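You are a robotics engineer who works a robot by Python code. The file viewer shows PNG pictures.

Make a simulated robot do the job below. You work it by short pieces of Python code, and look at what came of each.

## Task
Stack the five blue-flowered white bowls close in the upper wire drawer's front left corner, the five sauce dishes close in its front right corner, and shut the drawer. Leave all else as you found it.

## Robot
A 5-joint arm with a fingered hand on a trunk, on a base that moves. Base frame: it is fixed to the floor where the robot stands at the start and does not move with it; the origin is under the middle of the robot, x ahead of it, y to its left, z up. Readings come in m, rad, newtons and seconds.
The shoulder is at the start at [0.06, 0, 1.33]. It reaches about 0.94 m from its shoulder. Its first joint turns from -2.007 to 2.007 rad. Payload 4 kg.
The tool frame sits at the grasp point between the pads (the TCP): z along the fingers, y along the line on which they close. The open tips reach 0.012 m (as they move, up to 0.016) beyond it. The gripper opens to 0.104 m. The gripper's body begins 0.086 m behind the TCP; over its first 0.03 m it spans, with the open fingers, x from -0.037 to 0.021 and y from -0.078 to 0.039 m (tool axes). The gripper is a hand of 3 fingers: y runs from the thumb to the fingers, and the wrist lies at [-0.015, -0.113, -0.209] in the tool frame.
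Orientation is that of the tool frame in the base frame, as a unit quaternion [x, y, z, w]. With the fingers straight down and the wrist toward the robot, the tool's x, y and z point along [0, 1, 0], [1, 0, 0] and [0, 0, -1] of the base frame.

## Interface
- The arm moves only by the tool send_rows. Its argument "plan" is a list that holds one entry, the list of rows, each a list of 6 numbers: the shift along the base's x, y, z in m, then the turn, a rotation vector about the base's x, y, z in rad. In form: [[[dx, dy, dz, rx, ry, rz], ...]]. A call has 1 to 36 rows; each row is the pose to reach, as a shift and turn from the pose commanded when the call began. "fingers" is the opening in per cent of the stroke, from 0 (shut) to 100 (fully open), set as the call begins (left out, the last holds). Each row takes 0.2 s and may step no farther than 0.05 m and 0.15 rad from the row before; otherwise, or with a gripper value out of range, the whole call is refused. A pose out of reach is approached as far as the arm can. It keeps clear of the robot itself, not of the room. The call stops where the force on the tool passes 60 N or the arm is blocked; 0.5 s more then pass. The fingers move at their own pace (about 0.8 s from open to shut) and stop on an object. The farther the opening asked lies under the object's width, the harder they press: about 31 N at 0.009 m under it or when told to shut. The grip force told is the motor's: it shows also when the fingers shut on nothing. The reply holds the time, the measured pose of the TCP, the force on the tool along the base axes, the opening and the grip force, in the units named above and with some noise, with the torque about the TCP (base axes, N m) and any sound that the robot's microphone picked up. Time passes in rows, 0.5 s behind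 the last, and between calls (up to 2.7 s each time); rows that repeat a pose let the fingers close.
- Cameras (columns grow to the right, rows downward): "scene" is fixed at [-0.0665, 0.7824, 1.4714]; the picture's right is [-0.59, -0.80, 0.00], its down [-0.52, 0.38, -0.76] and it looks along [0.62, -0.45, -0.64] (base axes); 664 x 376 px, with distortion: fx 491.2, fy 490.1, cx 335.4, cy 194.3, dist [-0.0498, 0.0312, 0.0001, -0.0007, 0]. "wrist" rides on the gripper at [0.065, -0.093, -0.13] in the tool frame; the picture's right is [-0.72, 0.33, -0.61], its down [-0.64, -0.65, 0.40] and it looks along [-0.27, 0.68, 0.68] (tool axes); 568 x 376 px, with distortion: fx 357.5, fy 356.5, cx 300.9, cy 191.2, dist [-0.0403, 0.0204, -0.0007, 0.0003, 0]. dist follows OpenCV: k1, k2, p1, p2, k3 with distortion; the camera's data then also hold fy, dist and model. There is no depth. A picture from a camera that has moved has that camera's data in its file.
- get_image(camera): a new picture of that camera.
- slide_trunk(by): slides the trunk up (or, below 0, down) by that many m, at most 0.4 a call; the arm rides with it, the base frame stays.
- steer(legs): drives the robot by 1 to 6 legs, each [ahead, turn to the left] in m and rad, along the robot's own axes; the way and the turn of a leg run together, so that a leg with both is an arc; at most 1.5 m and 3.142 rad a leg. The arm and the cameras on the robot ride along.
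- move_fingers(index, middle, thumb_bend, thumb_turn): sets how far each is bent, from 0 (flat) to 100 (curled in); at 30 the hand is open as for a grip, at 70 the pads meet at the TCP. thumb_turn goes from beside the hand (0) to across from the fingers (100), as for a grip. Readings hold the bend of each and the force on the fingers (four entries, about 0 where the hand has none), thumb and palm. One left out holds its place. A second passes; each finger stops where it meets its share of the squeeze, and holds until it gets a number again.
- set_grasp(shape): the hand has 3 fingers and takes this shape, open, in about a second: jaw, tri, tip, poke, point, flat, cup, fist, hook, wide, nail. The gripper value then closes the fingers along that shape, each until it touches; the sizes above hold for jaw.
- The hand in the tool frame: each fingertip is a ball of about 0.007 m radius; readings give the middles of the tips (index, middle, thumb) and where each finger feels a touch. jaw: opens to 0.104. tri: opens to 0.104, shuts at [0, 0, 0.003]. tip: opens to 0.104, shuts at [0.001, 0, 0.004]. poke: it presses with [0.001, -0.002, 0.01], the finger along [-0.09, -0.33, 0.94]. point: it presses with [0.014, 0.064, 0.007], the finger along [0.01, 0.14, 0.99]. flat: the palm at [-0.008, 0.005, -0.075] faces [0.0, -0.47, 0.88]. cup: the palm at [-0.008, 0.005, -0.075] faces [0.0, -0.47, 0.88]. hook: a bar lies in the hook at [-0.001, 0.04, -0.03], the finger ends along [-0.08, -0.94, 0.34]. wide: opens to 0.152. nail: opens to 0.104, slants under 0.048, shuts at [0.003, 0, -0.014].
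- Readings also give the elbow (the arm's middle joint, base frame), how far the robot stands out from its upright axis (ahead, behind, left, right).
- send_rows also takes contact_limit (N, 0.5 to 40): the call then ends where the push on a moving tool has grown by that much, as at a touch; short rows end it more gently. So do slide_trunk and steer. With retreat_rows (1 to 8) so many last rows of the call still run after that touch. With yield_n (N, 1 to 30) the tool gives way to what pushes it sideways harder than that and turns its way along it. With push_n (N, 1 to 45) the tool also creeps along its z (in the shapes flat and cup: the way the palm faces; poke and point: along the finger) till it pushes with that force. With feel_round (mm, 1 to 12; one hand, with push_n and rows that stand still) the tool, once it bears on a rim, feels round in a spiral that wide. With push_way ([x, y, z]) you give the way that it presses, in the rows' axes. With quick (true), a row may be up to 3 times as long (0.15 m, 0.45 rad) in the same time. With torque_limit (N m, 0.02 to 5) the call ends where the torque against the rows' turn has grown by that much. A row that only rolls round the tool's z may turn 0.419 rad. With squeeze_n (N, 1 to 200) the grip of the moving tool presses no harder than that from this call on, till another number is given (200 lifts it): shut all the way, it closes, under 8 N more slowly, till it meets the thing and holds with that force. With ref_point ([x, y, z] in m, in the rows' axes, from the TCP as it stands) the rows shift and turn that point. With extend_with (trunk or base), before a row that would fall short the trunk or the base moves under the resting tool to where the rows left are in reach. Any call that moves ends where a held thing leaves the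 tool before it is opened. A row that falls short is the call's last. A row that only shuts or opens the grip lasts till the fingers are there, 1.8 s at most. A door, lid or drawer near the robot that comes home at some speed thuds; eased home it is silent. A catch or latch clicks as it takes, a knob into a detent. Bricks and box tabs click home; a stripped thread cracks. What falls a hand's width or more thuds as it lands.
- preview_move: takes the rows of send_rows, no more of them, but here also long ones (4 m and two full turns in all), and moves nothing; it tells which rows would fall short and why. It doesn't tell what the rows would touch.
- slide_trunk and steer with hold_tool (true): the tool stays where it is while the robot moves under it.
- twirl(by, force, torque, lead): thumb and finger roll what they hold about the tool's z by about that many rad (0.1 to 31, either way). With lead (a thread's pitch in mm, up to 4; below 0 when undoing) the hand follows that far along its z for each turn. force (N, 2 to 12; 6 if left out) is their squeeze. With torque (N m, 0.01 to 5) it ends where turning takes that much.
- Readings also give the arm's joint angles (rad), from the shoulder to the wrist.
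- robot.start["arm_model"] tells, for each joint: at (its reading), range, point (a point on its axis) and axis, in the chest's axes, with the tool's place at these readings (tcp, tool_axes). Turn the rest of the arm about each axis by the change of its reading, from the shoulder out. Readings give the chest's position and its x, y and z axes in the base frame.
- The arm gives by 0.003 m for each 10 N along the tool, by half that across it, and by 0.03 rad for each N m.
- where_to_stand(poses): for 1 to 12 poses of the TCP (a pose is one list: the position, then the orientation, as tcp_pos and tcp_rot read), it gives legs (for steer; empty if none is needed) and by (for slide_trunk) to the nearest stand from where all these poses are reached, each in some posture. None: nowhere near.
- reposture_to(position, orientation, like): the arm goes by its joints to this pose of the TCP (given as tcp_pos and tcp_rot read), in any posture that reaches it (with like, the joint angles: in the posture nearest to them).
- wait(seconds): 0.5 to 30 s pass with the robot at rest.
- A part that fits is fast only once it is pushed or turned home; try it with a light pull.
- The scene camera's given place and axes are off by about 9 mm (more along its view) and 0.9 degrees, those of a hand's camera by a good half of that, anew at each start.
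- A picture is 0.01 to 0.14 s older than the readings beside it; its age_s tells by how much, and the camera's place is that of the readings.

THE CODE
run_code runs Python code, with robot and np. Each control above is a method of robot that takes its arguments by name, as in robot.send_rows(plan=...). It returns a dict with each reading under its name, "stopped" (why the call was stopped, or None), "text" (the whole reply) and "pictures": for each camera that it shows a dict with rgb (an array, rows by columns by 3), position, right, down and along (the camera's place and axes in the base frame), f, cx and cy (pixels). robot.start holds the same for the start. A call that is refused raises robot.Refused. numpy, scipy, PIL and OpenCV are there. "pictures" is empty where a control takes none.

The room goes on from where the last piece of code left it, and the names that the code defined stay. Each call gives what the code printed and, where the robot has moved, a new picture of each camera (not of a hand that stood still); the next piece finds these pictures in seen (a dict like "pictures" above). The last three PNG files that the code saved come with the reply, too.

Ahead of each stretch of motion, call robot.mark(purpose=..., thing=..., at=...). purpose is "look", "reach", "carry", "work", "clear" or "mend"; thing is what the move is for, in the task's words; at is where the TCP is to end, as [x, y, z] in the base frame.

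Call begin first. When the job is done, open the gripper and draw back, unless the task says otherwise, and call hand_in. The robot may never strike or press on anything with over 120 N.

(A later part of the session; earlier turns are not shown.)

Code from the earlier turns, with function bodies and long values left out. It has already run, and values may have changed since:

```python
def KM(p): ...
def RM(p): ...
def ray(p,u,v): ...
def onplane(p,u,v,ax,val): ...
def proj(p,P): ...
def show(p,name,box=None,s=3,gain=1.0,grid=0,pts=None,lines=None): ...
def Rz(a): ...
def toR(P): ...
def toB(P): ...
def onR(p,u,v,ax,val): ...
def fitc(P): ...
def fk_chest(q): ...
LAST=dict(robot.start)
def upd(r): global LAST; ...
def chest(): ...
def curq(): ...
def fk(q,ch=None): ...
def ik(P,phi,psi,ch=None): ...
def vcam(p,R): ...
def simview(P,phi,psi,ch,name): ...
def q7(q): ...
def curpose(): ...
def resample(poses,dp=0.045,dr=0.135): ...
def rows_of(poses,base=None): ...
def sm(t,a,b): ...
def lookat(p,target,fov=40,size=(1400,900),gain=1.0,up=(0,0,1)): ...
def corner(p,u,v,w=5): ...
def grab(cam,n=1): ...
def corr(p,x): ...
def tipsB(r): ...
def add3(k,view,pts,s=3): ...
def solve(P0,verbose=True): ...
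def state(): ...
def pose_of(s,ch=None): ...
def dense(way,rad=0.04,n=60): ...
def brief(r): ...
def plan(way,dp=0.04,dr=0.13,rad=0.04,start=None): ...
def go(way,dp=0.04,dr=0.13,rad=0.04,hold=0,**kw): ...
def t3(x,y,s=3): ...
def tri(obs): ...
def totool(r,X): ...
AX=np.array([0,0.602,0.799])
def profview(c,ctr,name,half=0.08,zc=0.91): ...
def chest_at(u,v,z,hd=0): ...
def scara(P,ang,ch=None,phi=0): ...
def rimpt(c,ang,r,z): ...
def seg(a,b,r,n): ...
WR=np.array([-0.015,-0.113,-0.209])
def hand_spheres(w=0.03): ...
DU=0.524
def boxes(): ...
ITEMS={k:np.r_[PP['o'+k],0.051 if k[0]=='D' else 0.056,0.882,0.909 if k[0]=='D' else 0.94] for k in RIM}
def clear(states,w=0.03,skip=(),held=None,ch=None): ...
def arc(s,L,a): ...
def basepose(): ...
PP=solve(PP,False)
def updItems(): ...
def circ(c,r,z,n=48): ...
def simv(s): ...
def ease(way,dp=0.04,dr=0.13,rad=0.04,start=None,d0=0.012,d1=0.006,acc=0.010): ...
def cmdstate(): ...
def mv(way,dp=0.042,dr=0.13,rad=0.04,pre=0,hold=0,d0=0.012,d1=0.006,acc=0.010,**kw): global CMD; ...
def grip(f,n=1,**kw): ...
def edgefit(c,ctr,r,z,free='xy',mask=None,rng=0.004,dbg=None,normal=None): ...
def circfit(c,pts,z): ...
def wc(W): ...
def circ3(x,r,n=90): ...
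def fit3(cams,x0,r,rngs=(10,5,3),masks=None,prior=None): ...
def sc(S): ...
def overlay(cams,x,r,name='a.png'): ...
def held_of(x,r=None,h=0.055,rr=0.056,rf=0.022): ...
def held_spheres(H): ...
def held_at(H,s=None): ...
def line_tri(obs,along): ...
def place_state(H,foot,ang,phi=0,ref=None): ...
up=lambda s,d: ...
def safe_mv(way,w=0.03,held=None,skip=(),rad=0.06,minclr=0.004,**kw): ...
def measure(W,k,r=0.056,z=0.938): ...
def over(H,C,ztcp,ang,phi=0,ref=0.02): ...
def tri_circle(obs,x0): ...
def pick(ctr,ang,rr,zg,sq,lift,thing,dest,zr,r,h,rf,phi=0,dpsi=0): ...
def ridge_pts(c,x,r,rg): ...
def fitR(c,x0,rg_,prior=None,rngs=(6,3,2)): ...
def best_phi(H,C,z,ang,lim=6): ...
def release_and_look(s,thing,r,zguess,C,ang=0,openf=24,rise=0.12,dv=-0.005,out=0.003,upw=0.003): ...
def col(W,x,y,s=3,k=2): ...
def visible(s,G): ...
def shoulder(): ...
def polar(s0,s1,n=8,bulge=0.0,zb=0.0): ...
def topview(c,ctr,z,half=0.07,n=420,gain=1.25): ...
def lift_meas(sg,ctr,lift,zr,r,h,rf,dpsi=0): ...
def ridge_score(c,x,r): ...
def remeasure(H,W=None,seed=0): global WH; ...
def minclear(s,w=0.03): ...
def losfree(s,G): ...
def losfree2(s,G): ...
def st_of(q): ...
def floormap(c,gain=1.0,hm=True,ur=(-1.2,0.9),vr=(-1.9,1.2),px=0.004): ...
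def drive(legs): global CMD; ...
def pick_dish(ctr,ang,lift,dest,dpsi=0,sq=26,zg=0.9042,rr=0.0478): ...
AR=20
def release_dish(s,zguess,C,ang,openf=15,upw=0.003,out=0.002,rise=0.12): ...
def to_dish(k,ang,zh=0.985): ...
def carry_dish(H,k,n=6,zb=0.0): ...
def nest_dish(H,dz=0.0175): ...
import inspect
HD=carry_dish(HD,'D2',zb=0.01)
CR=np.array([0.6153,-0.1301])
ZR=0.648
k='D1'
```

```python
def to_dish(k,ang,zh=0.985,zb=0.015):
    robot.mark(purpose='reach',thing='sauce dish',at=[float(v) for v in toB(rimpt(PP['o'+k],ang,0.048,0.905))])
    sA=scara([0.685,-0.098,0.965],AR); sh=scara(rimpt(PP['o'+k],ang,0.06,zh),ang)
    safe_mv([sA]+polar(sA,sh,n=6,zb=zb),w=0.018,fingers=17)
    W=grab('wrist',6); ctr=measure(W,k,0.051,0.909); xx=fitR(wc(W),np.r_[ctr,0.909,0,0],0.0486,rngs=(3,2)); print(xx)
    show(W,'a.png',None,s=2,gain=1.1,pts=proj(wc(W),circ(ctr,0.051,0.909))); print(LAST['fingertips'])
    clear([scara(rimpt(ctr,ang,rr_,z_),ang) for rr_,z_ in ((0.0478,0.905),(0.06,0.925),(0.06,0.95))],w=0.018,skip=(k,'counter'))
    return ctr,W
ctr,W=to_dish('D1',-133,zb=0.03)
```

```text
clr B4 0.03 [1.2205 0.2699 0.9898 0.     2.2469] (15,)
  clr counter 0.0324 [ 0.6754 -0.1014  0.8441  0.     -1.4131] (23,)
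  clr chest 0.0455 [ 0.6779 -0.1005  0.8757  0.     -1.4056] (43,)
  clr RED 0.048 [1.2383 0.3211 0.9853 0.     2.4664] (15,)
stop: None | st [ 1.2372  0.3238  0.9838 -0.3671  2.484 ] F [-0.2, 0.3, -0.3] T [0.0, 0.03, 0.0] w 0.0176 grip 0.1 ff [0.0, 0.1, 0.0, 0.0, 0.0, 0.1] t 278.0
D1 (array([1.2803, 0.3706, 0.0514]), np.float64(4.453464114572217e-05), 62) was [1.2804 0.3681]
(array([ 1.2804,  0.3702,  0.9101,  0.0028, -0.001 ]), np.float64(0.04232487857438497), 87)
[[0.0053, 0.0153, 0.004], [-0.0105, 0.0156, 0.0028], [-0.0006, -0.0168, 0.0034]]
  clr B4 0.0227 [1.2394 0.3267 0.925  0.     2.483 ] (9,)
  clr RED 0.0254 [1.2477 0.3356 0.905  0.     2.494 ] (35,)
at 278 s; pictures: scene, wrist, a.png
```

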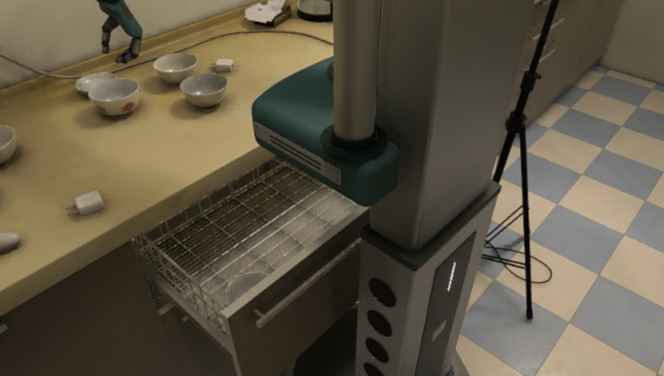

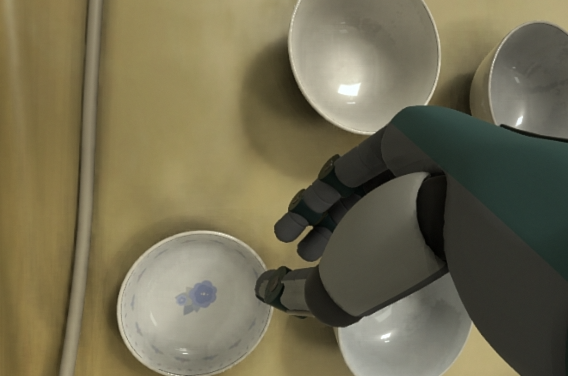

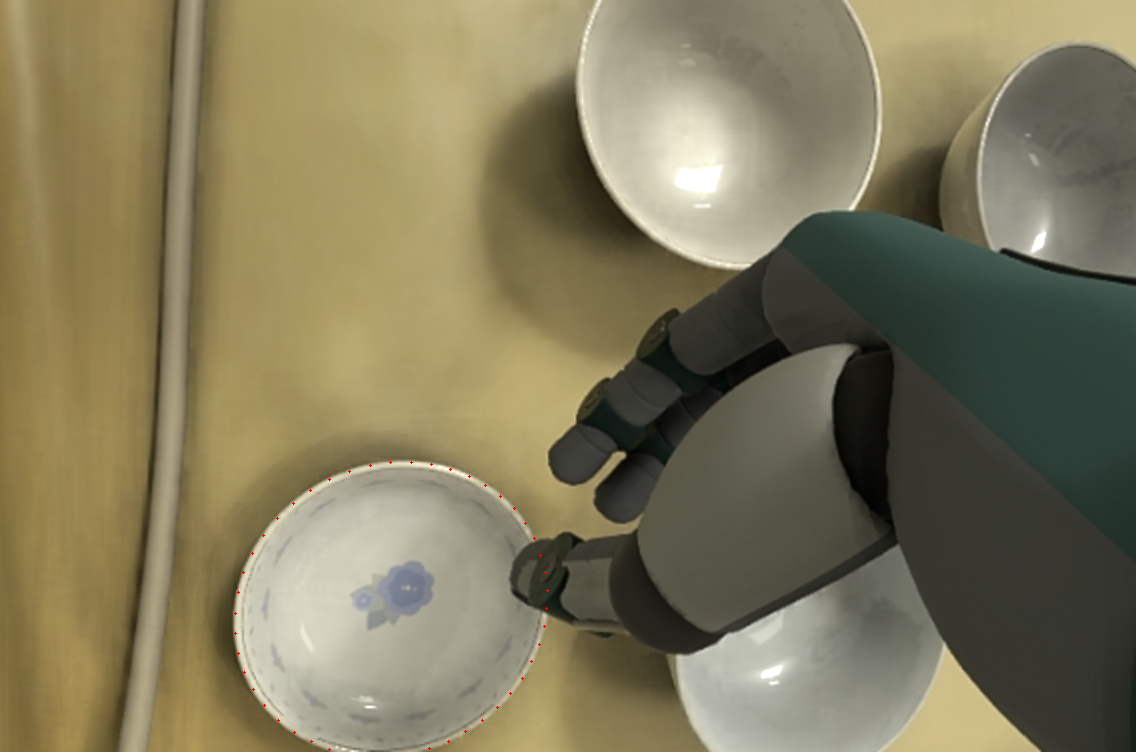

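```python
ang=-133
sg=scara(rimpt(ctr,ang,0.0478,0.905),ang); lift=[-0.015,-0.015,0.092]
pre=scara(rimpt(ctr,ang,0.0608,0.925),ang); pre2=scara(rimpt(ctr,ang,0.0608,0.955),ang)
way=[pre2,pre,sg,up(sg,0.04),sg+np.r_[lift,0,-0.03]]
t=robot.preview_move(plan=[rows_of(ease(way,rad=0.012,start=cmdstate()))])['text']; print(t)
assert t.startswith('every')
HD=pick_dish(ctr,ang,lift,np.array([0.66,-0.111,0.666]),dpsi=-0.03,zg=0.9055)
```

```text
every row is in reach
fingertips at the last pose, as now bent (base frame): [[1.151, 0.538, 0.985], [1.136, 0.546, 0.986], [1.159, 0.563, 1.006]]
stop: None | st [ 1.2462  0.3356  0.9049 -0.4817  2.494 ] F [-0.2, -1.1, 1.7] T [-0.03, 0.1, 0.02] w 0.0176 grip 0.0 ff [0.0, 2.7, 0.1, 0.0, 0.0, 0.0] t 279.7
   > touch: [-, [-0.0121, 0.0349, -0.0004], -]
[[0.0053, 0.0153, 0.004], [-0.0111, 0.0155, 0.0032], [-0.0006, -0.0168, 0.0034]]
stop: None | st [ 1.2476  0.3352  0.9042 -0.4244  2.496 ] F [1.2, -0.5, -0.3] T [-0.04, 0.03, -0.04] w 0.0019 grip 26.0 ff [14.5, 6.1, 0.1, 0.1, 18.1, 0.0] t 280.8
   > mean force: [-0.13, 0.09, 0.41]
   > touch: [[0.002, 0.0009, 0.0024], [-0.0079, 0.0001, 0.0033], [-0.0009, -0.0016, 0.0013]]
[[0.0016, 0.0049, 0.0033], [-0.011, 0.0048, 0.002], [0.0006, -0.0067, 0.002]]
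stop: None | st [ 1.2324  0.3203  0.9961 -0.3098  2.468 ] F [-0.1, 0.5, -1.4] T [-0.01, -0.01, -0.01] w 0.0004 grip 25.8 ff [14.8, 7.4, 0.1, 0.1, 22.0, 0.0] t 282.4
   > touch: [[0.0058, 0.0002, 0.0032], [-0.0103, 0.0, 0.0028], [0.0013, -0.0025, 0.0026]]
held was [1.2648 0.3556 1.0008] [-0.0123  0.3115] now [1.2633 0.3543 1.0031] [-1.0339 -4.8019] score 5.93 0.02857117720213848 57 rel [0.0309 0.0339 0.007 ]
at 282 s; pictures: scene, wrist, a.png
```

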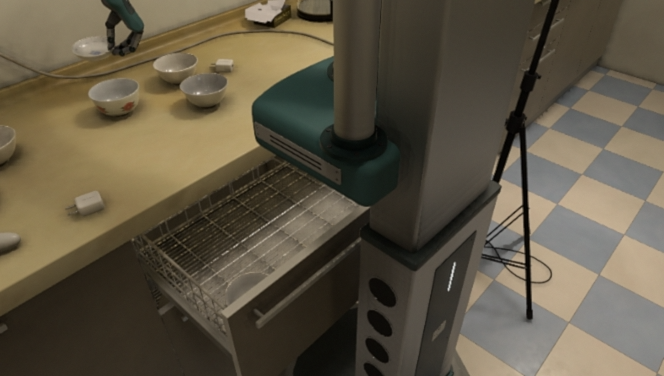

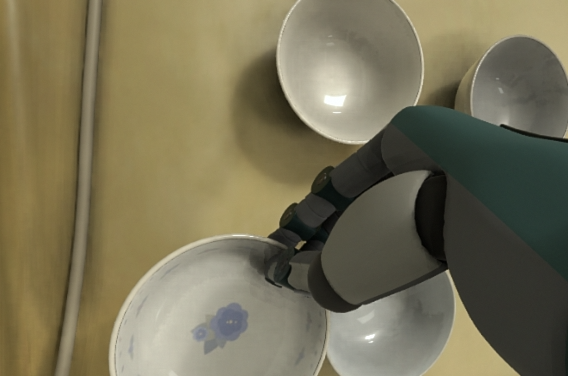

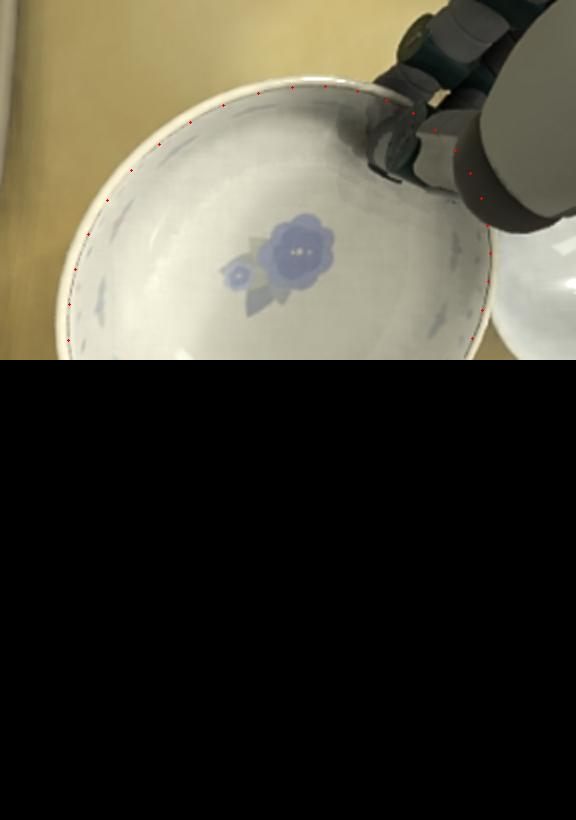

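```python
HD=dict(c=np.array([-0.0029,-0.0426,0.0219]),n=np.array([-0.0331,-0.5906,-0.8063]),h=0.026,r=0.0511,rf=0.027)
HD=carry_dish(HD,'D1',zb=0.02)
```

```text
clr railR 0.0143 [ 0.66   -0.1054  0.6915  0.     -1.4585] (49,)
  clr panel 0.0242 [ 0.66   -0.1054  0.6915  0.     -1.4585] (67,)
  clr stackR 0.0244 [ 0.66   -0.1054  0.6915  0.     -1.4585] (100,)
  clr counter 0.0366 [ 0.6715 -0.0993  0.8451  0.     -1.4332] (23,)
  clr chest 0.041 [ 0.6749 -0.0982  0.8793  0.     -1.42  ] (43,)
stop: None | st [ 0.6604 -0.107   0.6888  0.1485 -1.461 ] F [-0.7, 0.8, -0.1] T [0.06, -0.03, 0.01] w 0.0001 grip 26.1 ff [15.8, 7.7, 0.1, 0.0, 22.8, 0.1] t 289.2
   > touch: [[0.0057, 0.0003, 0.0026], [-0.0095, -0.0004, 0.003], [0.0015, -0.0035, 0.0028]]
held was [ 0.6171 -0.126   0.697 ] [1.3954 1.3517] now [ 0.616  -0.1236  0.6966] [2.8065 3.6976] score 6.58 0.10115413056885074 62 rel [-0.0444 -0.0166  0.0078]
at 289 s; pictures: scene, wrist, a.png
```

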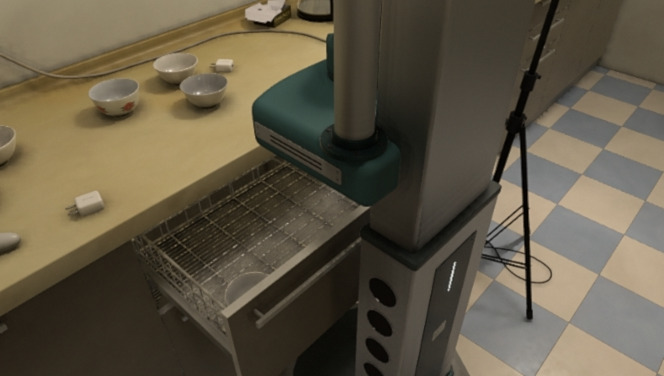

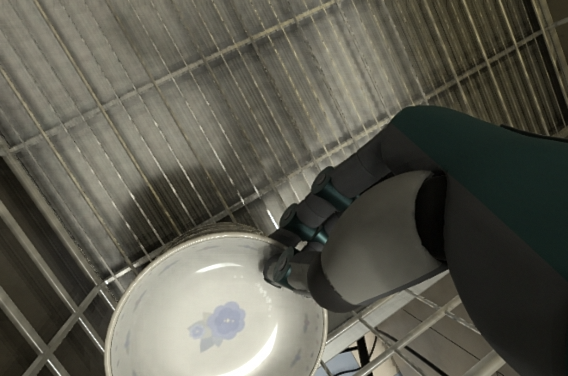

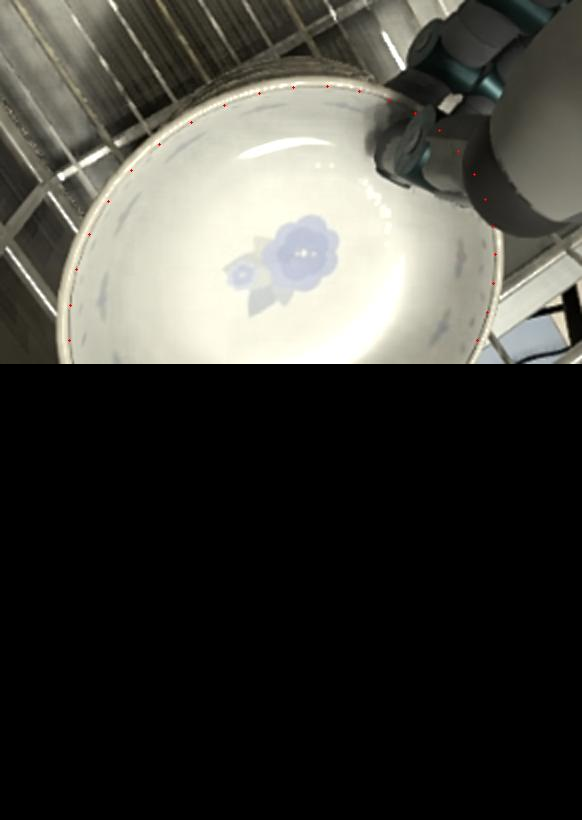

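```python
x,W=nest_dish(HD,dz=0.016)
```

```text
[ 0.661  -0.1131  0.664   0.     -1.4645]
stop: None | st [ 0.6603 -0.1143  0.6645  0.1485 -1.468 ] F [-1.5, -0.8, -0.7] T [-0.03, -0.04, -0.03] w 0.0001 grip 26.1 ff [15.8, 7.6, 0.0, 0.0, 22.8, 0.0] t 291.1
   > touch: [[0.0059, 0.0003, 0.0039], [-0.0097, -0.0008, 0.0025], [0.0015, -0.0037, 0.0023]]
stop: None | st [ 0.6648 -0.1113  0.6667  0.0913 -1.456 ] F [-1.2, -0.4, -0.6] T [-0.02, 0.01, 0.01] w 0.0229 grip 0.0 ff [0.1, 0.0, 0.0, 0.1, 0.1, 0.0] t 292.1
stop: None | st [ 0.6718 -0.1066  0.7867  0.2058 -1.431 ] F [-1.0, -0.2, 0.2] T [-0.03, -0.01, 0.01] w 0.0245 grip 0.0 ff [0.0, 0.0, 0.1, 0.0, 0.1, 0.0] t 294.2
top rim [ 0.6156 -0.1329  0.6556] tilt [-1.2182 -0.1656] 0.15488246885606566 73
ridge [ 0.6157 -0.1327  0.6569] tilt [ 0.393  -0.1239] 0.18876690019106712 107
at 294 s; pictures: scene, wrist, a.png, b.png
```

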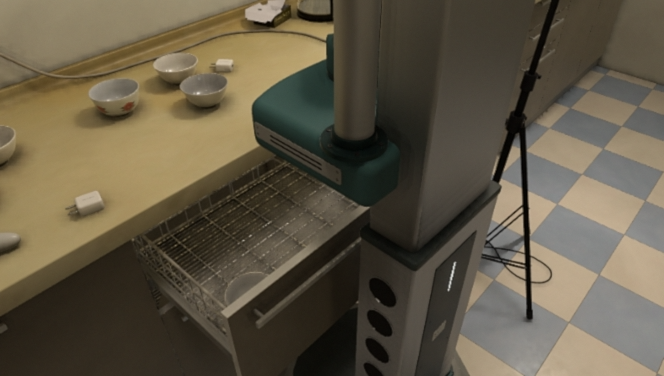

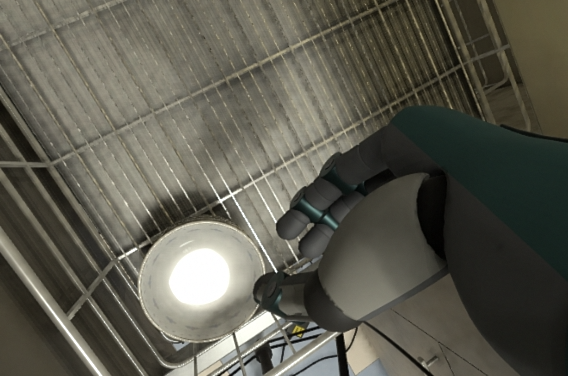

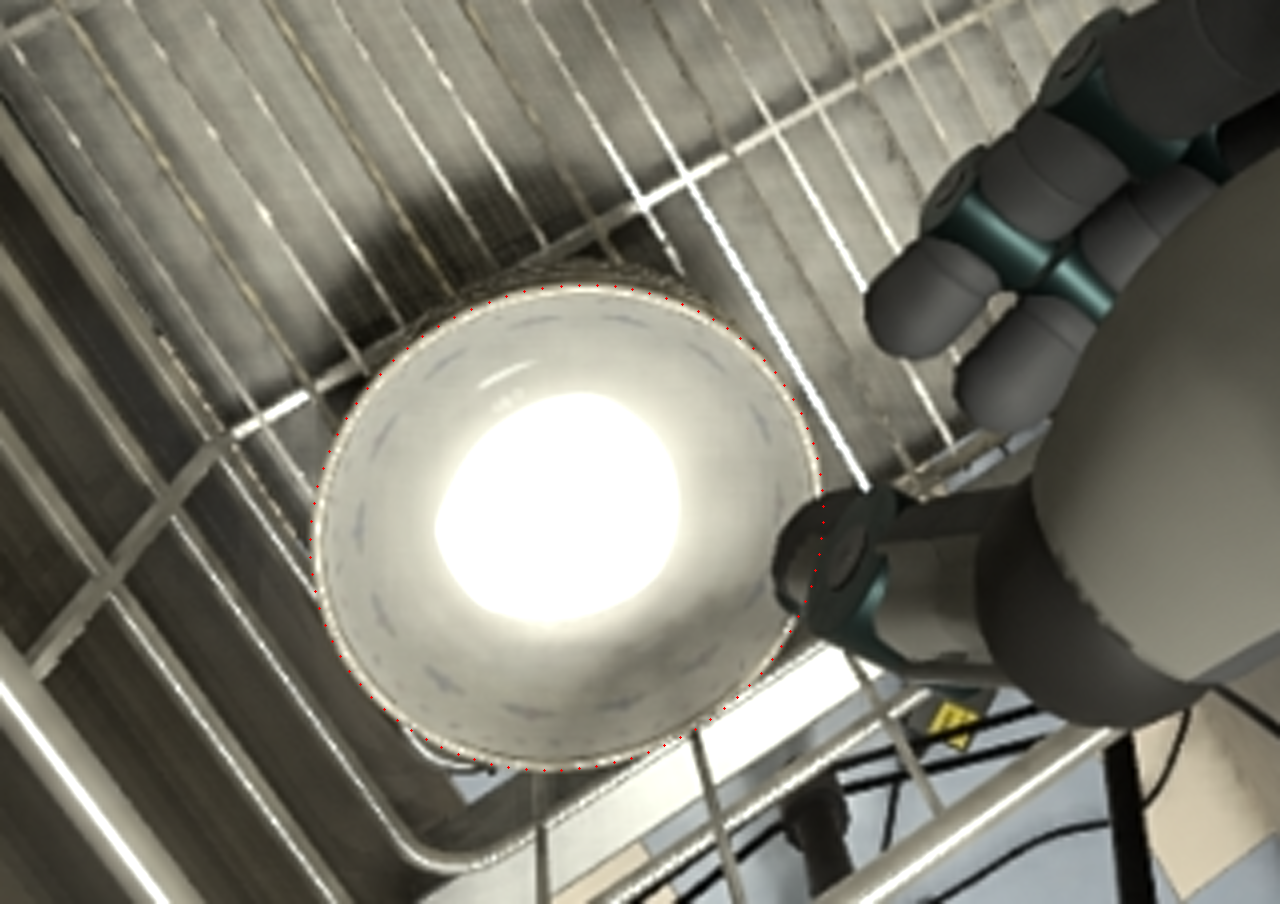

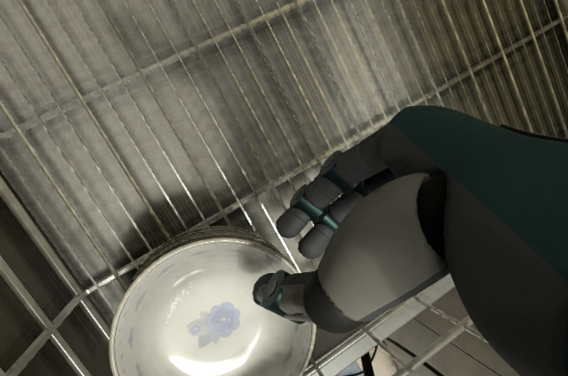

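```python
CR=np.array([0.6156,-0.1328]); ZR=0.656
ITEMS['stackR']=np.array([*CR,0.051,0.596,ZR])
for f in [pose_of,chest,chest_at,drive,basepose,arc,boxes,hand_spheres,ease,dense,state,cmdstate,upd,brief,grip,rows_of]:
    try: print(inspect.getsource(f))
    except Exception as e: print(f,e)
print(LAST['text']); print(basepose(), chest())
```

```text
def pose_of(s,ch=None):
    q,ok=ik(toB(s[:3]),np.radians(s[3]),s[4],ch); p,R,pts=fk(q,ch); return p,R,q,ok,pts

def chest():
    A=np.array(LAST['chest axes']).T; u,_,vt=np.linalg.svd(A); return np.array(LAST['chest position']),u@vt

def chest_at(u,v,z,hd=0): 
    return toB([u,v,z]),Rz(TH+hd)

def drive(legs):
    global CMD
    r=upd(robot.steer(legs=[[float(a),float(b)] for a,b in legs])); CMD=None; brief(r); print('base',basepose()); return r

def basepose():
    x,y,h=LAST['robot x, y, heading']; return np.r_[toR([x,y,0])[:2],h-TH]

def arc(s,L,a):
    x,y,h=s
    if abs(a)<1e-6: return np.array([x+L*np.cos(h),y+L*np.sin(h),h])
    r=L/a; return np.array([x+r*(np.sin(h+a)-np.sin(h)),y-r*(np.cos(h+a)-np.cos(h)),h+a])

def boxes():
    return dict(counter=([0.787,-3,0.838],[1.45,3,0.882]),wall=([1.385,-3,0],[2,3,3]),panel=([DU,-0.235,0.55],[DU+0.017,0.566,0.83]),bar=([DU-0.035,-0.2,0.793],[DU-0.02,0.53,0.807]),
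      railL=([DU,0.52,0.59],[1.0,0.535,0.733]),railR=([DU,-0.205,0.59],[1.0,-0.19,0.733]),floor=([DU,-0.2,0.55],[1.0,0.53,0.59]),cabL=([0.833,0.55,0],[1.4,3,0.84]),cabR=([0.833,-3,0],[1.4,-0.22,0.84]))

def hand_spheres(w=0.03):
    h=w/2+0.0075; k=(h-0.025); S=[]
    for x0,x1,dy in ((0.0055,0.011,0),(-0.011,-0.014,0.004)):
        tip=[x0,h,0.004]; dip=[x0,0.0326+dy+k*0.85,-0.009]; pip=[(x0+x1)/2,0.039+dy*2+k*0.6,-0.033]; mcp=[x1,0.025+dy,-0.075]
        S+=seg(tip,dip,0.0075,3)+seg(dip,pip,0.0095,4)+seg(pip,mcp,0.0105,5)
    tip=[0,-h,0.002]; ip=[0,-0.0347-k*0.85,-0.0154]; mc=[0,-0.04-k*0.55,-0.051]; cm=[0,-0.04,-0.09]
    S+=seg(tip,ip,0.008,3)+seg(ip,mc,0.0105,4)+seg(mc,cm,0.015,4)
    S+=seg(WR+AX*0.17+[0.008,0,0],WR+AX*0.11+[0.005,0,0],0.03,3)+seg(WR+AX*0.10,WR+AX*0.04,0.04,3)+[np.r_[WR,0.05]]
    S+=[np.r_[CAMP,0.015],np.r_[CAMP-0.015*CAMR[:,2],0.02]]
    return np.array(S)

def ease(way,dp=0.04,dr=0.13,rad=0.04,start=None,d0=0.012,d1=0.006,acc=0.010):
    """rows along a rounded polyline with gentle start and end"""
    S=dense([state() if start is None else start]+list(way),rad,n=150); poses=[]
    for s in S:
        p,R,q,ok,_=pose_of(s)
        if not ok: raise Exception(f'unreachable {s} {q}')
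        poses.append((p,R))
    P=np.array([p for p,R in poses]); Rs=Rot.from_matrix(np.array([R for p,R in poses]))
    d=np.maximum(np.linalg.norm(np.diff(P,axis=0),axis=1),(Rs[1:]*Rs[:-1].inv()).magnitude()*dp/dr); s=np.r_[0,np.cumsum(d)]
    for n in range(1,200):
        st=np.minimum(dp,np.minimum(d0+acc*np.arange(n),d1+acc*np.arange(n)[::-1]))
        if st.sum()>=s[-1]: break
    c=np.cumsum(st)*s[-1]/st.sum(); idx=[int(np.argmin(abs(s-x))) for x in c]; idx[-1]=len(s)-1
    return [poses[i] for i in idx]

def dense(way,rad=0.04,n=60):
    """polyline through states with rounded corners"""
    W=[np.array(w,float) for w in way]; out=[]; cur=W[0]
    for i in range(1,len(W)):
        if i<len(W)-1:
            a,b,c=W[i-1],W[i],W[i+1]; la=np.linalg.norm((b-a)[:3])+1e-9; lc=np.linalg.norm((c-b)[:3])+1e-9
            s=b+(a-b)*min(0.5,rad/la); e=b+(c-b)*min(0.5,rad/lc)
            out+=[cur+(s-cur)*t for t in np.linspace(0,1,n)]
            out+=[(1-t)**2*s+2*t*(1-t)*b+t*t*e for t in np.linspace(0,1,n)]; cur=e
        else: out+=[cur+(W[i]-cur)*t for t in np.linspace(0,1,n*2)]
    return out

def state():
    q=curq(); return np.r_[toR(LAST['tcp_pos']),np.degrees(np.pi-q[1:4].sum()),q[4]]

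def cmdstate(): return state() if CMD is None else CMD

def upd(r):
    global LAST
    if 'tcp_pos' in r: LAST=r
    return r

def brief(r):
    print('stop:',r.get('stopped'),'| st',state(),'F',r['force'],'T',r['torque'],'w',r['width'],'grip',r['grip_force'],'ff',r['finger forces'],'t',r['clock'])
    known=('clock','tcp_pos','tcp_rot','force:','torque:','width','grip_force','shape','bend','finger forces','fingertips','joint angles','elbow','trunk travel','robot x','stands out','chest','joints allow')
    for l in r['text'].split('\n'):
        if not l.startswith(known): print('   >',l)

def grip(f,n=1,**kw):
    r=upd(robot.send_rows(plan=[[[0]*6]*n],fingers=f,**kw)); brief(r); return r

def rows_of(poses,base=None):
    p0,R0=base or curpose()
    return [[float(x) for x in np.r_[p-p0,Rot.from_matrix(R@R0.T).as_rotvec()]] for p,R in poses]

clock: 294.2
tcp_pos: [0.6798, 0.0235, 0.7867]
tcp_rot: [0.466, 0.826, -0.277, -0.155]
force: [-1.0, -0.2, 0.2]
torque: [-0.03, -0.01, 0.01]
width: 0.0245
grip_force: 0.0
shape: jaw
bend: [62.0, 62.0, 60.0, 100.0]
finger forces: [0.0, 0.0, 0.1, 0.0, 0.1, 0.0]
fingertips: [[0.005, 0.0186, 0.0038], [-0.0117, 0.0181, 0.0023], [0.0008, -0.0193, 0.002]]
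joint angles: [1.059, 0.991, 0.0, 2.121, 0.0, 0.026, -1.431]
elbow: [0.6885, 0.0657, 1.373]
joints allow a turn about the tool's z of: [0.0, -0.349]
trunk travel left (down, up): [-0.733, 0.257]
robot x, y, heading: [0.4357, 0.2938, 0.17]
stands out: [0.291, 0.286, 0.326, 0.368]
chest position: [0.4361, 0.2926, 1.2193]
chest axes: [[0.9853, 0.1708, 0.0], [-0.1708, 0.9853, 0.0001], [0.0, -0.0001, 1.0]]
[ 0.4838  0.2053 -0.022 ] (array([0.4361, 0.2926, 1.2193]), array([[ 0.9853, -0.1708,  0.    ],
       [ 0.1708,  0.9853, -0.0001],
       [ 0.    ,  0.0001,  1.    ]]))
at 294 s; pictures: none, as the robot has not moved
```

```python
print(AX,WR)
print([ (j['range']) for j in robot.start['arm_model']['joints']] if 'joints' in robot.start['arm_model'] else robot.start['arm_model'])
DU0=DU
def front(s,ch,w=0.0):
    H=hand_spheres(w); p,R,q,ok,pts=pose_of(s,ch); X=toR(p+H[:,:3]@R.T); i=np.argmax(X[:,0]+H[:,3]); return X[i,0]+H[i,3]-s[0],i,ok,q
for ub in (0.05,0.1,0.15,0.2):
    ch=chest_at(ub,0.213,1.2193,-0.022)
    for phi in (40,50,60):
        for z in (0.69,0.72):
            res=[]
            for u in (0.47,0.515,0.67,0.835):
                f,i,ok,q=front([u,0.17,z,phi,-1.6],ch); res.append((ok,round(f,3),int(i),np.round(q[3],2)))
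            print(ub,phi,z,res)
```

```text
[0.    0.602 0.799] [-0.015 -0.113 -0.209]
{'at': [1.72456, 2.49704, 0.0, 2.49896, 0.0, -1.50011, 0.06789], 'range': [[-1.95477, 1.95477], [-0.31416, 2.70526], [0.0, 0.0], [0.03491, 2.56563], [0.0, 0.0], [-2.00713, 2.00713], [-3.00197, 3.00197]], 'point': [[0.06, -0.0001, -0.0999], [0.06, -0.0001, 0.0001], [0.0507, -0.0605, -0.0813], [0.0334, -0.1721, -0.2937], [0.0517, -0.0541, -0.2978], [0.0871, 0.1747, -0.2303], [0.0908, 0.1987, -0.2959]], 'axis': [[0.0, 0.0001, -1.0], [0.9882, -0.1532, 0.0], [0.0, 0.0, 0.0], [0.9882, -0.1532, 0.0], [0.0, 0.0, 0.0], [0.9882, -0.1532, 0.0], [0.0531, 0.343, -0.9378]], 'slides': [False, False, False, False, False, False, False], 'tcp': [0.1218, 0.2845, -0.4392], 'tool_axes': [[0.9762, -0.2158, -0.0236], [-0.1361, -0.5237, -0.841], [0.1691, 0.8241, -0.5406]]}
0.05 40 0.69 [(True, np.float64(0.022), 15, np.float64(-1.15)), (True, np.float64(0.022), 15, np.float64(-1.02)), (True, np.float64(0.021), 15, np.float64(-0.58)), (True, np.float64(0.021), 15, np.float64(-0.0))]
0.05 40 0.72 [(True, np.float64(0.022), 15, np.float64(-1.15)), (True, np.float64(0.022), 15, np.float64(-1.01)), (True, np.float64(0.021), 15, np.float64(-0.58)), (True, np.float64(0.021), 15, np.float64(-0.04))]
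0.05 50 0.69 [(True, np.float64(0.021), 15, np.float64(-1.41)), (True, np.float64(0.021), 15, np.float64(-1.28)), (True, np.float64(0.021), 15, np.float64(-0.84)), (True, np.float64(0.021), 15, np.float64(-0.3))]
0.05 50 0.72 [(True, np.float64(0.021), 15, np.float64(-1.42)), (True, np.float64(0.021), 15, np.float64(-1.28)), (True, np.float64(0.021), 15, np.float64(-0.84)), (True, np.float64(0.021), 15, np.float64(-0.32))]
0.05 60 0.69 [(True, np.float64(0.02), 15, np.float64(-1.64)), (True, np.float64(0.02), 15, np.float64(-1.51)), (True, np.float64(0.02), 15, np.float64(-1.08)), (True, np.float64(0.02), 15, np.float64(-0.54))]
0.05 60 0.72 [(True, np.float64(0.02), 15, np.float64(-1.66)), (True, np.float64(0.02), 15, np.float64(-1.53)), (True, np.float64(0.02), 15, np.float64(-1.09)), (True, np.float64(0.02), 15, np.float64(-0.58))]
0.1 40 0.69 [(True, np.float64(0.022), 15, np.float64(-1.3)), (True, np.float64(0.022), 15, np.float64(-1.16)), (True, np.float64(0.021), 15, np.float64(-0.72)), (True, np.float64(0.021), 15, np.float64(-0.22))]
0.1 40 0.72 [(True, np.float64(0.022), 15, np.float64(-1.3)), (True, np.float64(0.022), 15, np.float64(-1.16)), (True, np.float64(0.021), 15, np.float64(-0.71)), (True, np.float64(0.021), 15, np.float64(-0.23))]
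0.1 50 0.69 [(True, np.float64(0.021), 15, np.float64(-1.56)), (True, np.float64(0.021), 15, np.float64(-1.42)), (True, np.float64(0.021), 15, np.float64(-0.98)), (True, np.float64(0.021), 15, np.float64(-0.49))]
0.1 50 0.72 [(True, np.float64(0.021), 15, np.float64(-1.57)), (True, np.float64(0.021), 15, np.float64(-1.43)), (True, np.float64(0.021), 15, np.float64(-0.98)), (True, np.float64(0.021), 15, np.float64(-0.5))]
0.1 60 0.69 [(True, np.float64(0.02), 15, np.float64(-1.78)), (True, np.float64(0.02), 15, np.float64(-1.65)), (True, np.float64(0.02), 15, np.float64(-1.22)), (True, np.float64(0.02), 15, np.float64(-0.73))]
0.1 60 0.72 [(True, np.float64(0.02), 15, np.float64(-1.8)), (True, np.float64(0.02), 15, np.float64(-1.67)), (True, np.float64(0.02), 15, np.float64(-1.23)), (True, np.float64(0.02), 15, np.float64(-0.75))]
0.15 40 0.69 [(True, np.float64(0.022), 15, np.float64(-1.46)), (True, np.float64(0.022), 15, np.float64(-1.32)), (True, np.float64(0.021), 15, np.float64(-0.86)), (True, np.float64(0.021), 15, np.float64(-0.39))]
0.15 40 0.72 [(True, np.float64(0.022), 15, np.float64(-1.47)), (True, np.float64(0.022), 15, np.float64(-1.32)), (True, np.float64(0.021), 15, np.float64(-0.85)), (True, np.float64(0.021), 15, np.float64(-0.39))]
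0.15 50 0.69 [(True, np.float64(0.021), 15, np.float64(-1.7)), (True, np.float64(0.021), 15, np.float64(-1.57)), (True, np.float64(0.021), 15, np.float64(-1.12)), (True, np.float64(0.021), 15, np.float64(-0.65))]
0.15 50 0.72 [(True, np.float64(0.021), 15, np.float64(-1.73)), (True, np.float64(0.021), 15, np.float64(-1.59)), (True, np.float64(0.021), 15, np.float64(-1.12)), (True, np.float64(0.021), 15, np.float64(-0.66))]
0.15 60 0.69 [(True, np.float64(0.02), 15, np.float64(-1.92)), (True, np.float64(0.02), 15, np.float64(-1.79)), (True, np.float64(0.02), 15, np.float64(-1.36)), (True, np.float64(0.02), 15, np.float64(-0.89))]
0.15 60 0.72 [(True, np.float64(0.02), 15, np.float64(-1.95)), (True, np.float64(0.02), 15, np.float64(-1.82)), (True, np.float64(0.02), 15, np.float64(-1.37)), (True, np.float64(0.02), 15, np.float64(-0.9))]
0.2 40 0.69 [(True, np.float64(0.022), 15, np.float64(-1.61)), (True, np.float64(0.022), 15, np.float64(-1.47)), (True, np.float64(0.022), 15, np.float64(-1.0)), (True, np.float64(0.021), 15, np.float64(-0.54))]
0.2 40 0.72 [(True, np.float64(0.022), 15, np.float64(-1.64)), (True, np.float64(0.022), 15, np.float64(-1.48)), (True, np.float64(0.022), 15, np.float64(-1.0)), (True, np.float64(0.021), 15, np.float64(-0.53))]
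0.2 50 0.69 [(True, np.float64(0.021), 15, np.float64(-1.85)), (True, np.float64(0.021), 15, np.float64(-1.72)), (True, np.float64(0.021), 15, np.float64(-1.27)), (True, np.float64(0.021), 15, np.float64(-0.8))]
0.2 50 0.72 [(True, np.float64(0.021), 15, np.float64(-1.88)), (True, np.float64(0.021), 15, np.float64(-1.74)), (True, np.float64(0.021), 15, np.float64(-1.27)), (True, np.float64(0.021), 15, np.float64(-0.8))]
0.2 60 0.69 [(False, np.float64(0.02), 15, np.float64(-2.05)), (True, np.float64(0.02), 15, np.float64(-1.93)), (True, np.float64(0.02), 15, np.float64(-1.5)), (True, np.float64(0.02), 15, np.float64(-1.04))]
0.2 60 0.72 [(False, np.float64(0.02), 15, np.float64(-2.09)), (True, np.float64(0.02), 15, np.float64(-1.96)), (True, np.float64(0.02), 15, np.float64(-1.51)), (True, np.float64(0.02), 15, np.float64(-1.05))]
at 294 s; pictures: none, as the robot has not moved
```

```python
sU=scara([0.682,-0.098,0.89],AR)
robot.mark(purpose='clear',thing='sauce dish',at=[float(v) for v in toB(sU[:3])])
safe_mv([sU],w=0.024)
robot.mark(purpose='reach',thing='upper wire drawer',at=[float(v) for v in toB([0.51,0.16,0.70])])
r=drive([[-0.385,0.0]])
print(r['text'])
S=grab('scene',6); show(S,'a.png',(100,130,420,376),s=4,gain=1.3)
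```

```text
clr counter 0.0306 [ 0.6772 -0.1013  0.8428  0.     -1.4086] (23,)
  clr chest 0.0465 [ 0.6812 -0.0986  0.8821  0.     -1.3946] (43,)
stop: None | st [ 0.6819 -0.0987  0.8917  0.2058 -1.396 ] F [1.0, 0.2, 0.2] T [0.0, 0.01, -0.01] w 0.0245 grip 0.1 ff [0.1, 0.0, 0.0, 0.1, 0.0, 0.0] t 295.6
stop: None | st [ 0.291  -0.0911  0.8905  0.0913 -1.395 ] F [0.8, 0.0, 0.5] T [0.0, 0.04, 0.02] w 0.0245 grip 0.1 ff [0.0, 0.0, 0.0, 0.0, 0.0, 0.0] t 298.1
base [ 0.0934  0.2156 -0.041 ]
clock: 298.1
tcp_pos: [0.303, -0.0339, 0.8905]
tcp_rot: [0.472, 0.822, -0.276, -0.157]
force: [0.8, 0.0, 0.5]
torque: [0.0, 0.04, 0.02]
width: 0.0245
grip_force: 0.1
shape: jaw
bend: [62.0, 62.0, 60.0, 100.0]
finger forces: [0.0, 0.0, 0.0, 0.0, 0.0, 0.0]
fingertips: [[0.005, 0.0186, 0.0038], [-0.0117, 0.0181, 0.0023], [0.0008, -0.0193, 0.002]]
joint angles: [1.023, 0.663, 0.0, 2.262, 0.0, 0.215, -1.395]
elbow: [0.2667, 0.0586, 1.4649]
trunk travel left (down, up): [-0.733, 0.257]
robot x, y, heading: [0.0505, 0.2295, 0.151]
stands out: [0.298, 0.286, 0.326, 0.355]
chest position: [0.0544, 0.2286, 1.2193]
chest axes: [[0.9877, 0.1564, -0.001], [-0.1564, 0.9877, 0.0], [0.001, 0.0001, 1.0]]
at 298 s; pictures: scene, wrist, a.png
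```

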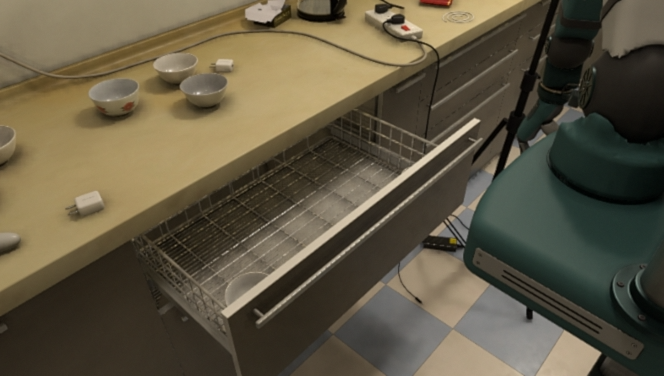

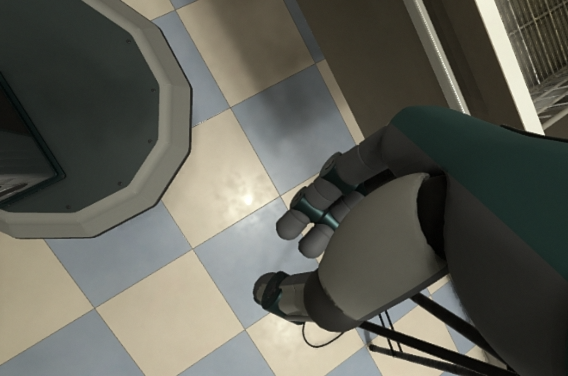

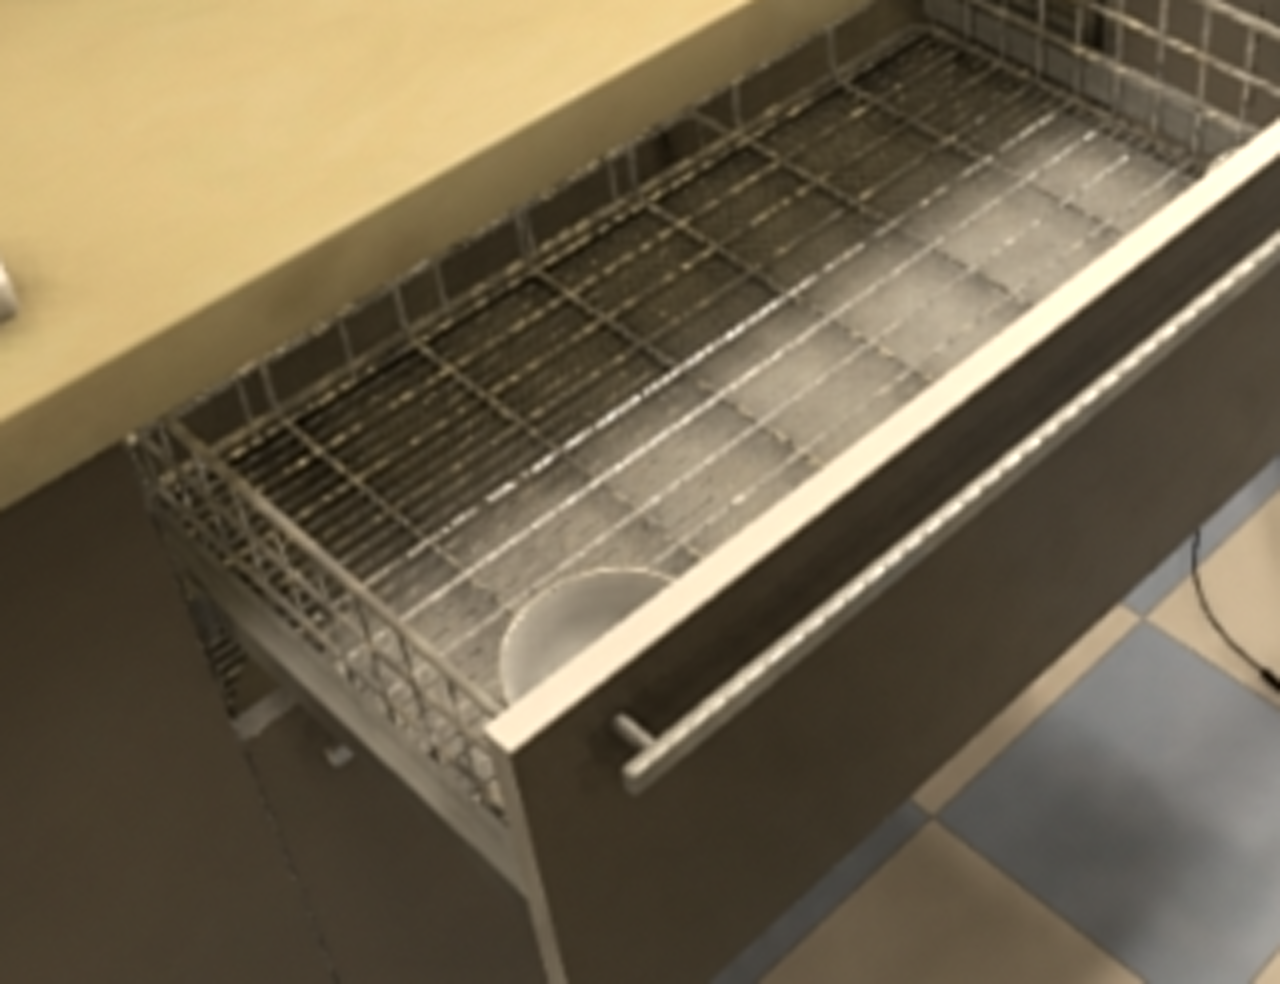

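```python
c=sc(S)
L=[toB([DU,0.566,0.83]),toB([DU,-0.235,0.83]),toB([DU,0.566,0.6]),toB([DU-0.027,0.53,0.80]),toB([DU-0.027,-0.2,0.80])]
show(S,'a.png',(200,100,500,376),s=4,gain=1.3,pts=proj(c,np.array(L)))
ch=chest()
PH,PS,ZP,VP=45,-2.5,0.70,0.16
for u in (0.49,0.515,0.67,0.83):
    print(u,front([u,VP,ZP,PH,PS],ch))
s0=np.array([0.495,VP,ZP,PH,PS])
way=[np.array([0.36,0.0,0.80,18,-1.85]),np.array([0.44,0.13,0.712,38,-2.35]),s0]
clear(dense([cmdstate()]+way,0.08)[::4],w=0.01)
for u in (0.515,0.67,0.83):
    DU=u+0.012; print('DU',DU); clear([np.array([u,VP,ZP,PH,PS])],w=0.0,skip=('floor','stackL','stackR'))
DU=DU0
ps=ease(way+[np.array([0.84,VP,ZP,PH,PS])],rad=0.08,start=cmdstate()); print(len(ps),robot.preview_move(plan=[rows_of(ps[:36])])['text'])
```

```text
0.49 (np.float64(0.01619608131627559), np.int64(12), True, array([ 0.0208,  1.6331,  2.1444, -1.4213, -2.5   ]))
0.515 (np.float64(0.016150122009045864), np.int64(12), True, array([ 0.0169,  1.5964,  2.1081, -1.3483, -2.5   ]))
0.67 (np.float64(0.015956462266614513), np.int64(12), True, array([ 0.0013,  1.4881,  1.7762, -0.9081, -2.5   ]))
0.83 (np.float64(0.01584694264652453), np.int64(12), True, array([-0.0073,  1.5933,  1.2   , -0.4372, -2.5   ]))
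  clr panel 0.0135 [ 0.4943  0.1596  0.7002 44.9118 -2.4981] (12,)
  clr chest 0.034 [ 0.3097 -0.0664  0.866   4.9479 -1.5184] (43,)
DU 0.527
  clr panel -0.0042 [ 0.515  0.16   0.7   45.    -2.5  ] (12,)
  clr bar 0.0425 [ 0.515  0.16   0.7   45.    -2.5  ] (36,)
DU 0.682
  clr panel -0.004 [ 0.67  0.16  0.7  45.   -2.5 ] (12,)
  clr bar 0.0429 [ 0.67  0.16  0.7  45.   -2.5 ] (36,)
DU 0.842
  clr panel -0.0038 [ 0.83  0.16  0.7  45.   -2.5 ] (12,)
  clr bar 0.0432 [ 0.83  0.16  0.7  45.   -2.5 ] (36,)
  clr counter 0.046 [ 0.83  0.16  0.7  45.   -2.5 ] (38,)
29 every row is in reach
fingertips at the last pose, as now bent (base frame): [[0.794, 0.319, 0.681], [0.798, 0.334, 0.688], [0.797, 0.307, 0.716]]
at 298 s; pictures: scene, wrist, a.png
```

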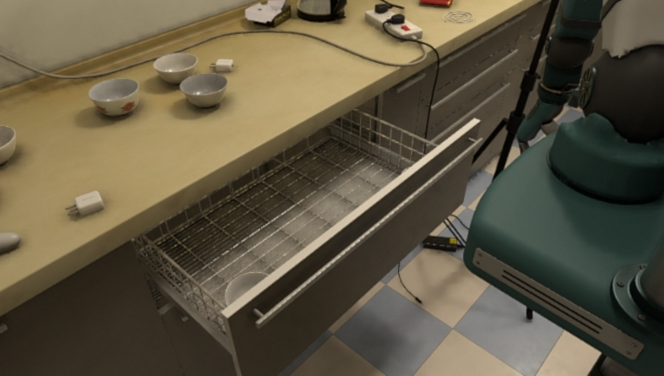

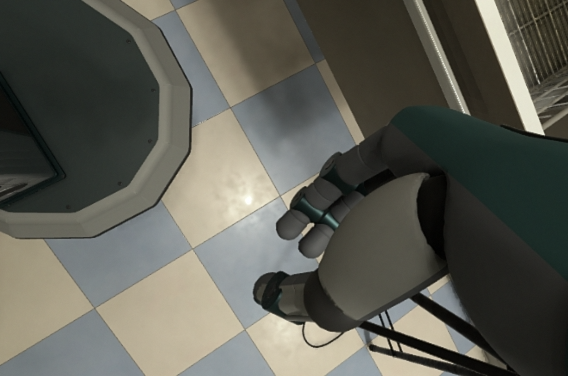

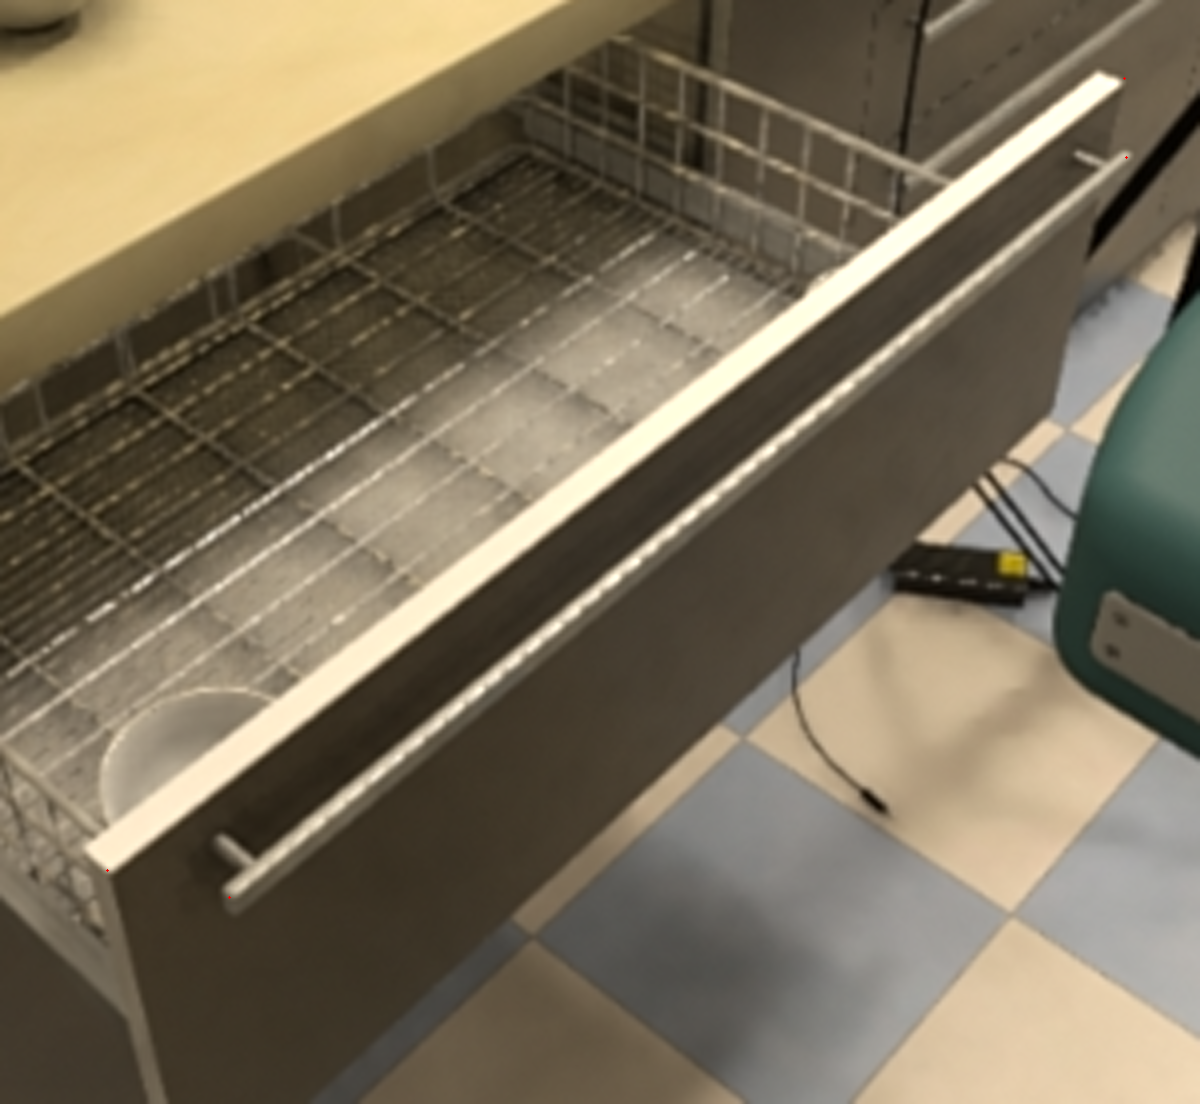

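```python
s0=np.array([0.499,VP,ZP,PH,PS])
way=[np.array([0.36,0.0,0.80,18,-1.85]),np.array([0.44,0.135,0.71,39,-2.38]),s0]
mv(way,rad=0.08,d1=0.005,acc=0.009,fingers=0)
robot.mark(purpose='work',thing='upper wire drawer',at=[float(v) for v in toB([0.82,VP,ZP])])
us=0.499+np.cumsum([0.004,0.004,0.005,0.006,0.008,0.011,0.014,0.017,0.019,0.02,0.02,0.02,0.02,0.02,0.02,0.019,0.017,0.015,0.012,0.01,0.008,0.006,0.004])
print(us[-1])
base=pose_of(s0)[:2]
ps=[pose_of(np.array([u,VP,ZP,PH,PS]))[:2] for u in us]
r=upd(robot.send_rows(plan=[rows_of(ps,base)])); CMD=None if r.get('stopped') else np.array([us[-1],VP,ZP,PH,PS]); brief(r)
S=grab('scene',6); show(S,'a.png',(100,80,460,376),s=3,gain=1.4)
```

```text
stop: None | st [ 0.4998  0.1611  0.7008 44.8966 -2.499 ] F [-0.3, -0.2, 0.5] T [-0.01, 0.0, -0.01] w 0.0 grip 26.6 ff [0.0, 0.1, 0.1, 0.0, 0.0, 0.1] t 302.7
0.798
stop: None | st [ 0.7984  0.1609  0.7    44.8393 -2.496 ] F [-0.3, 0.1, -0.5] T [-0.02, -0.02, -0.01] w 0.0 grip 25.7 ff [0.0, 0.0, 0.0, 0.0, 0.1, 0.0] t 307.9
at 308 s; pictures: scene, wrist, a.png
```

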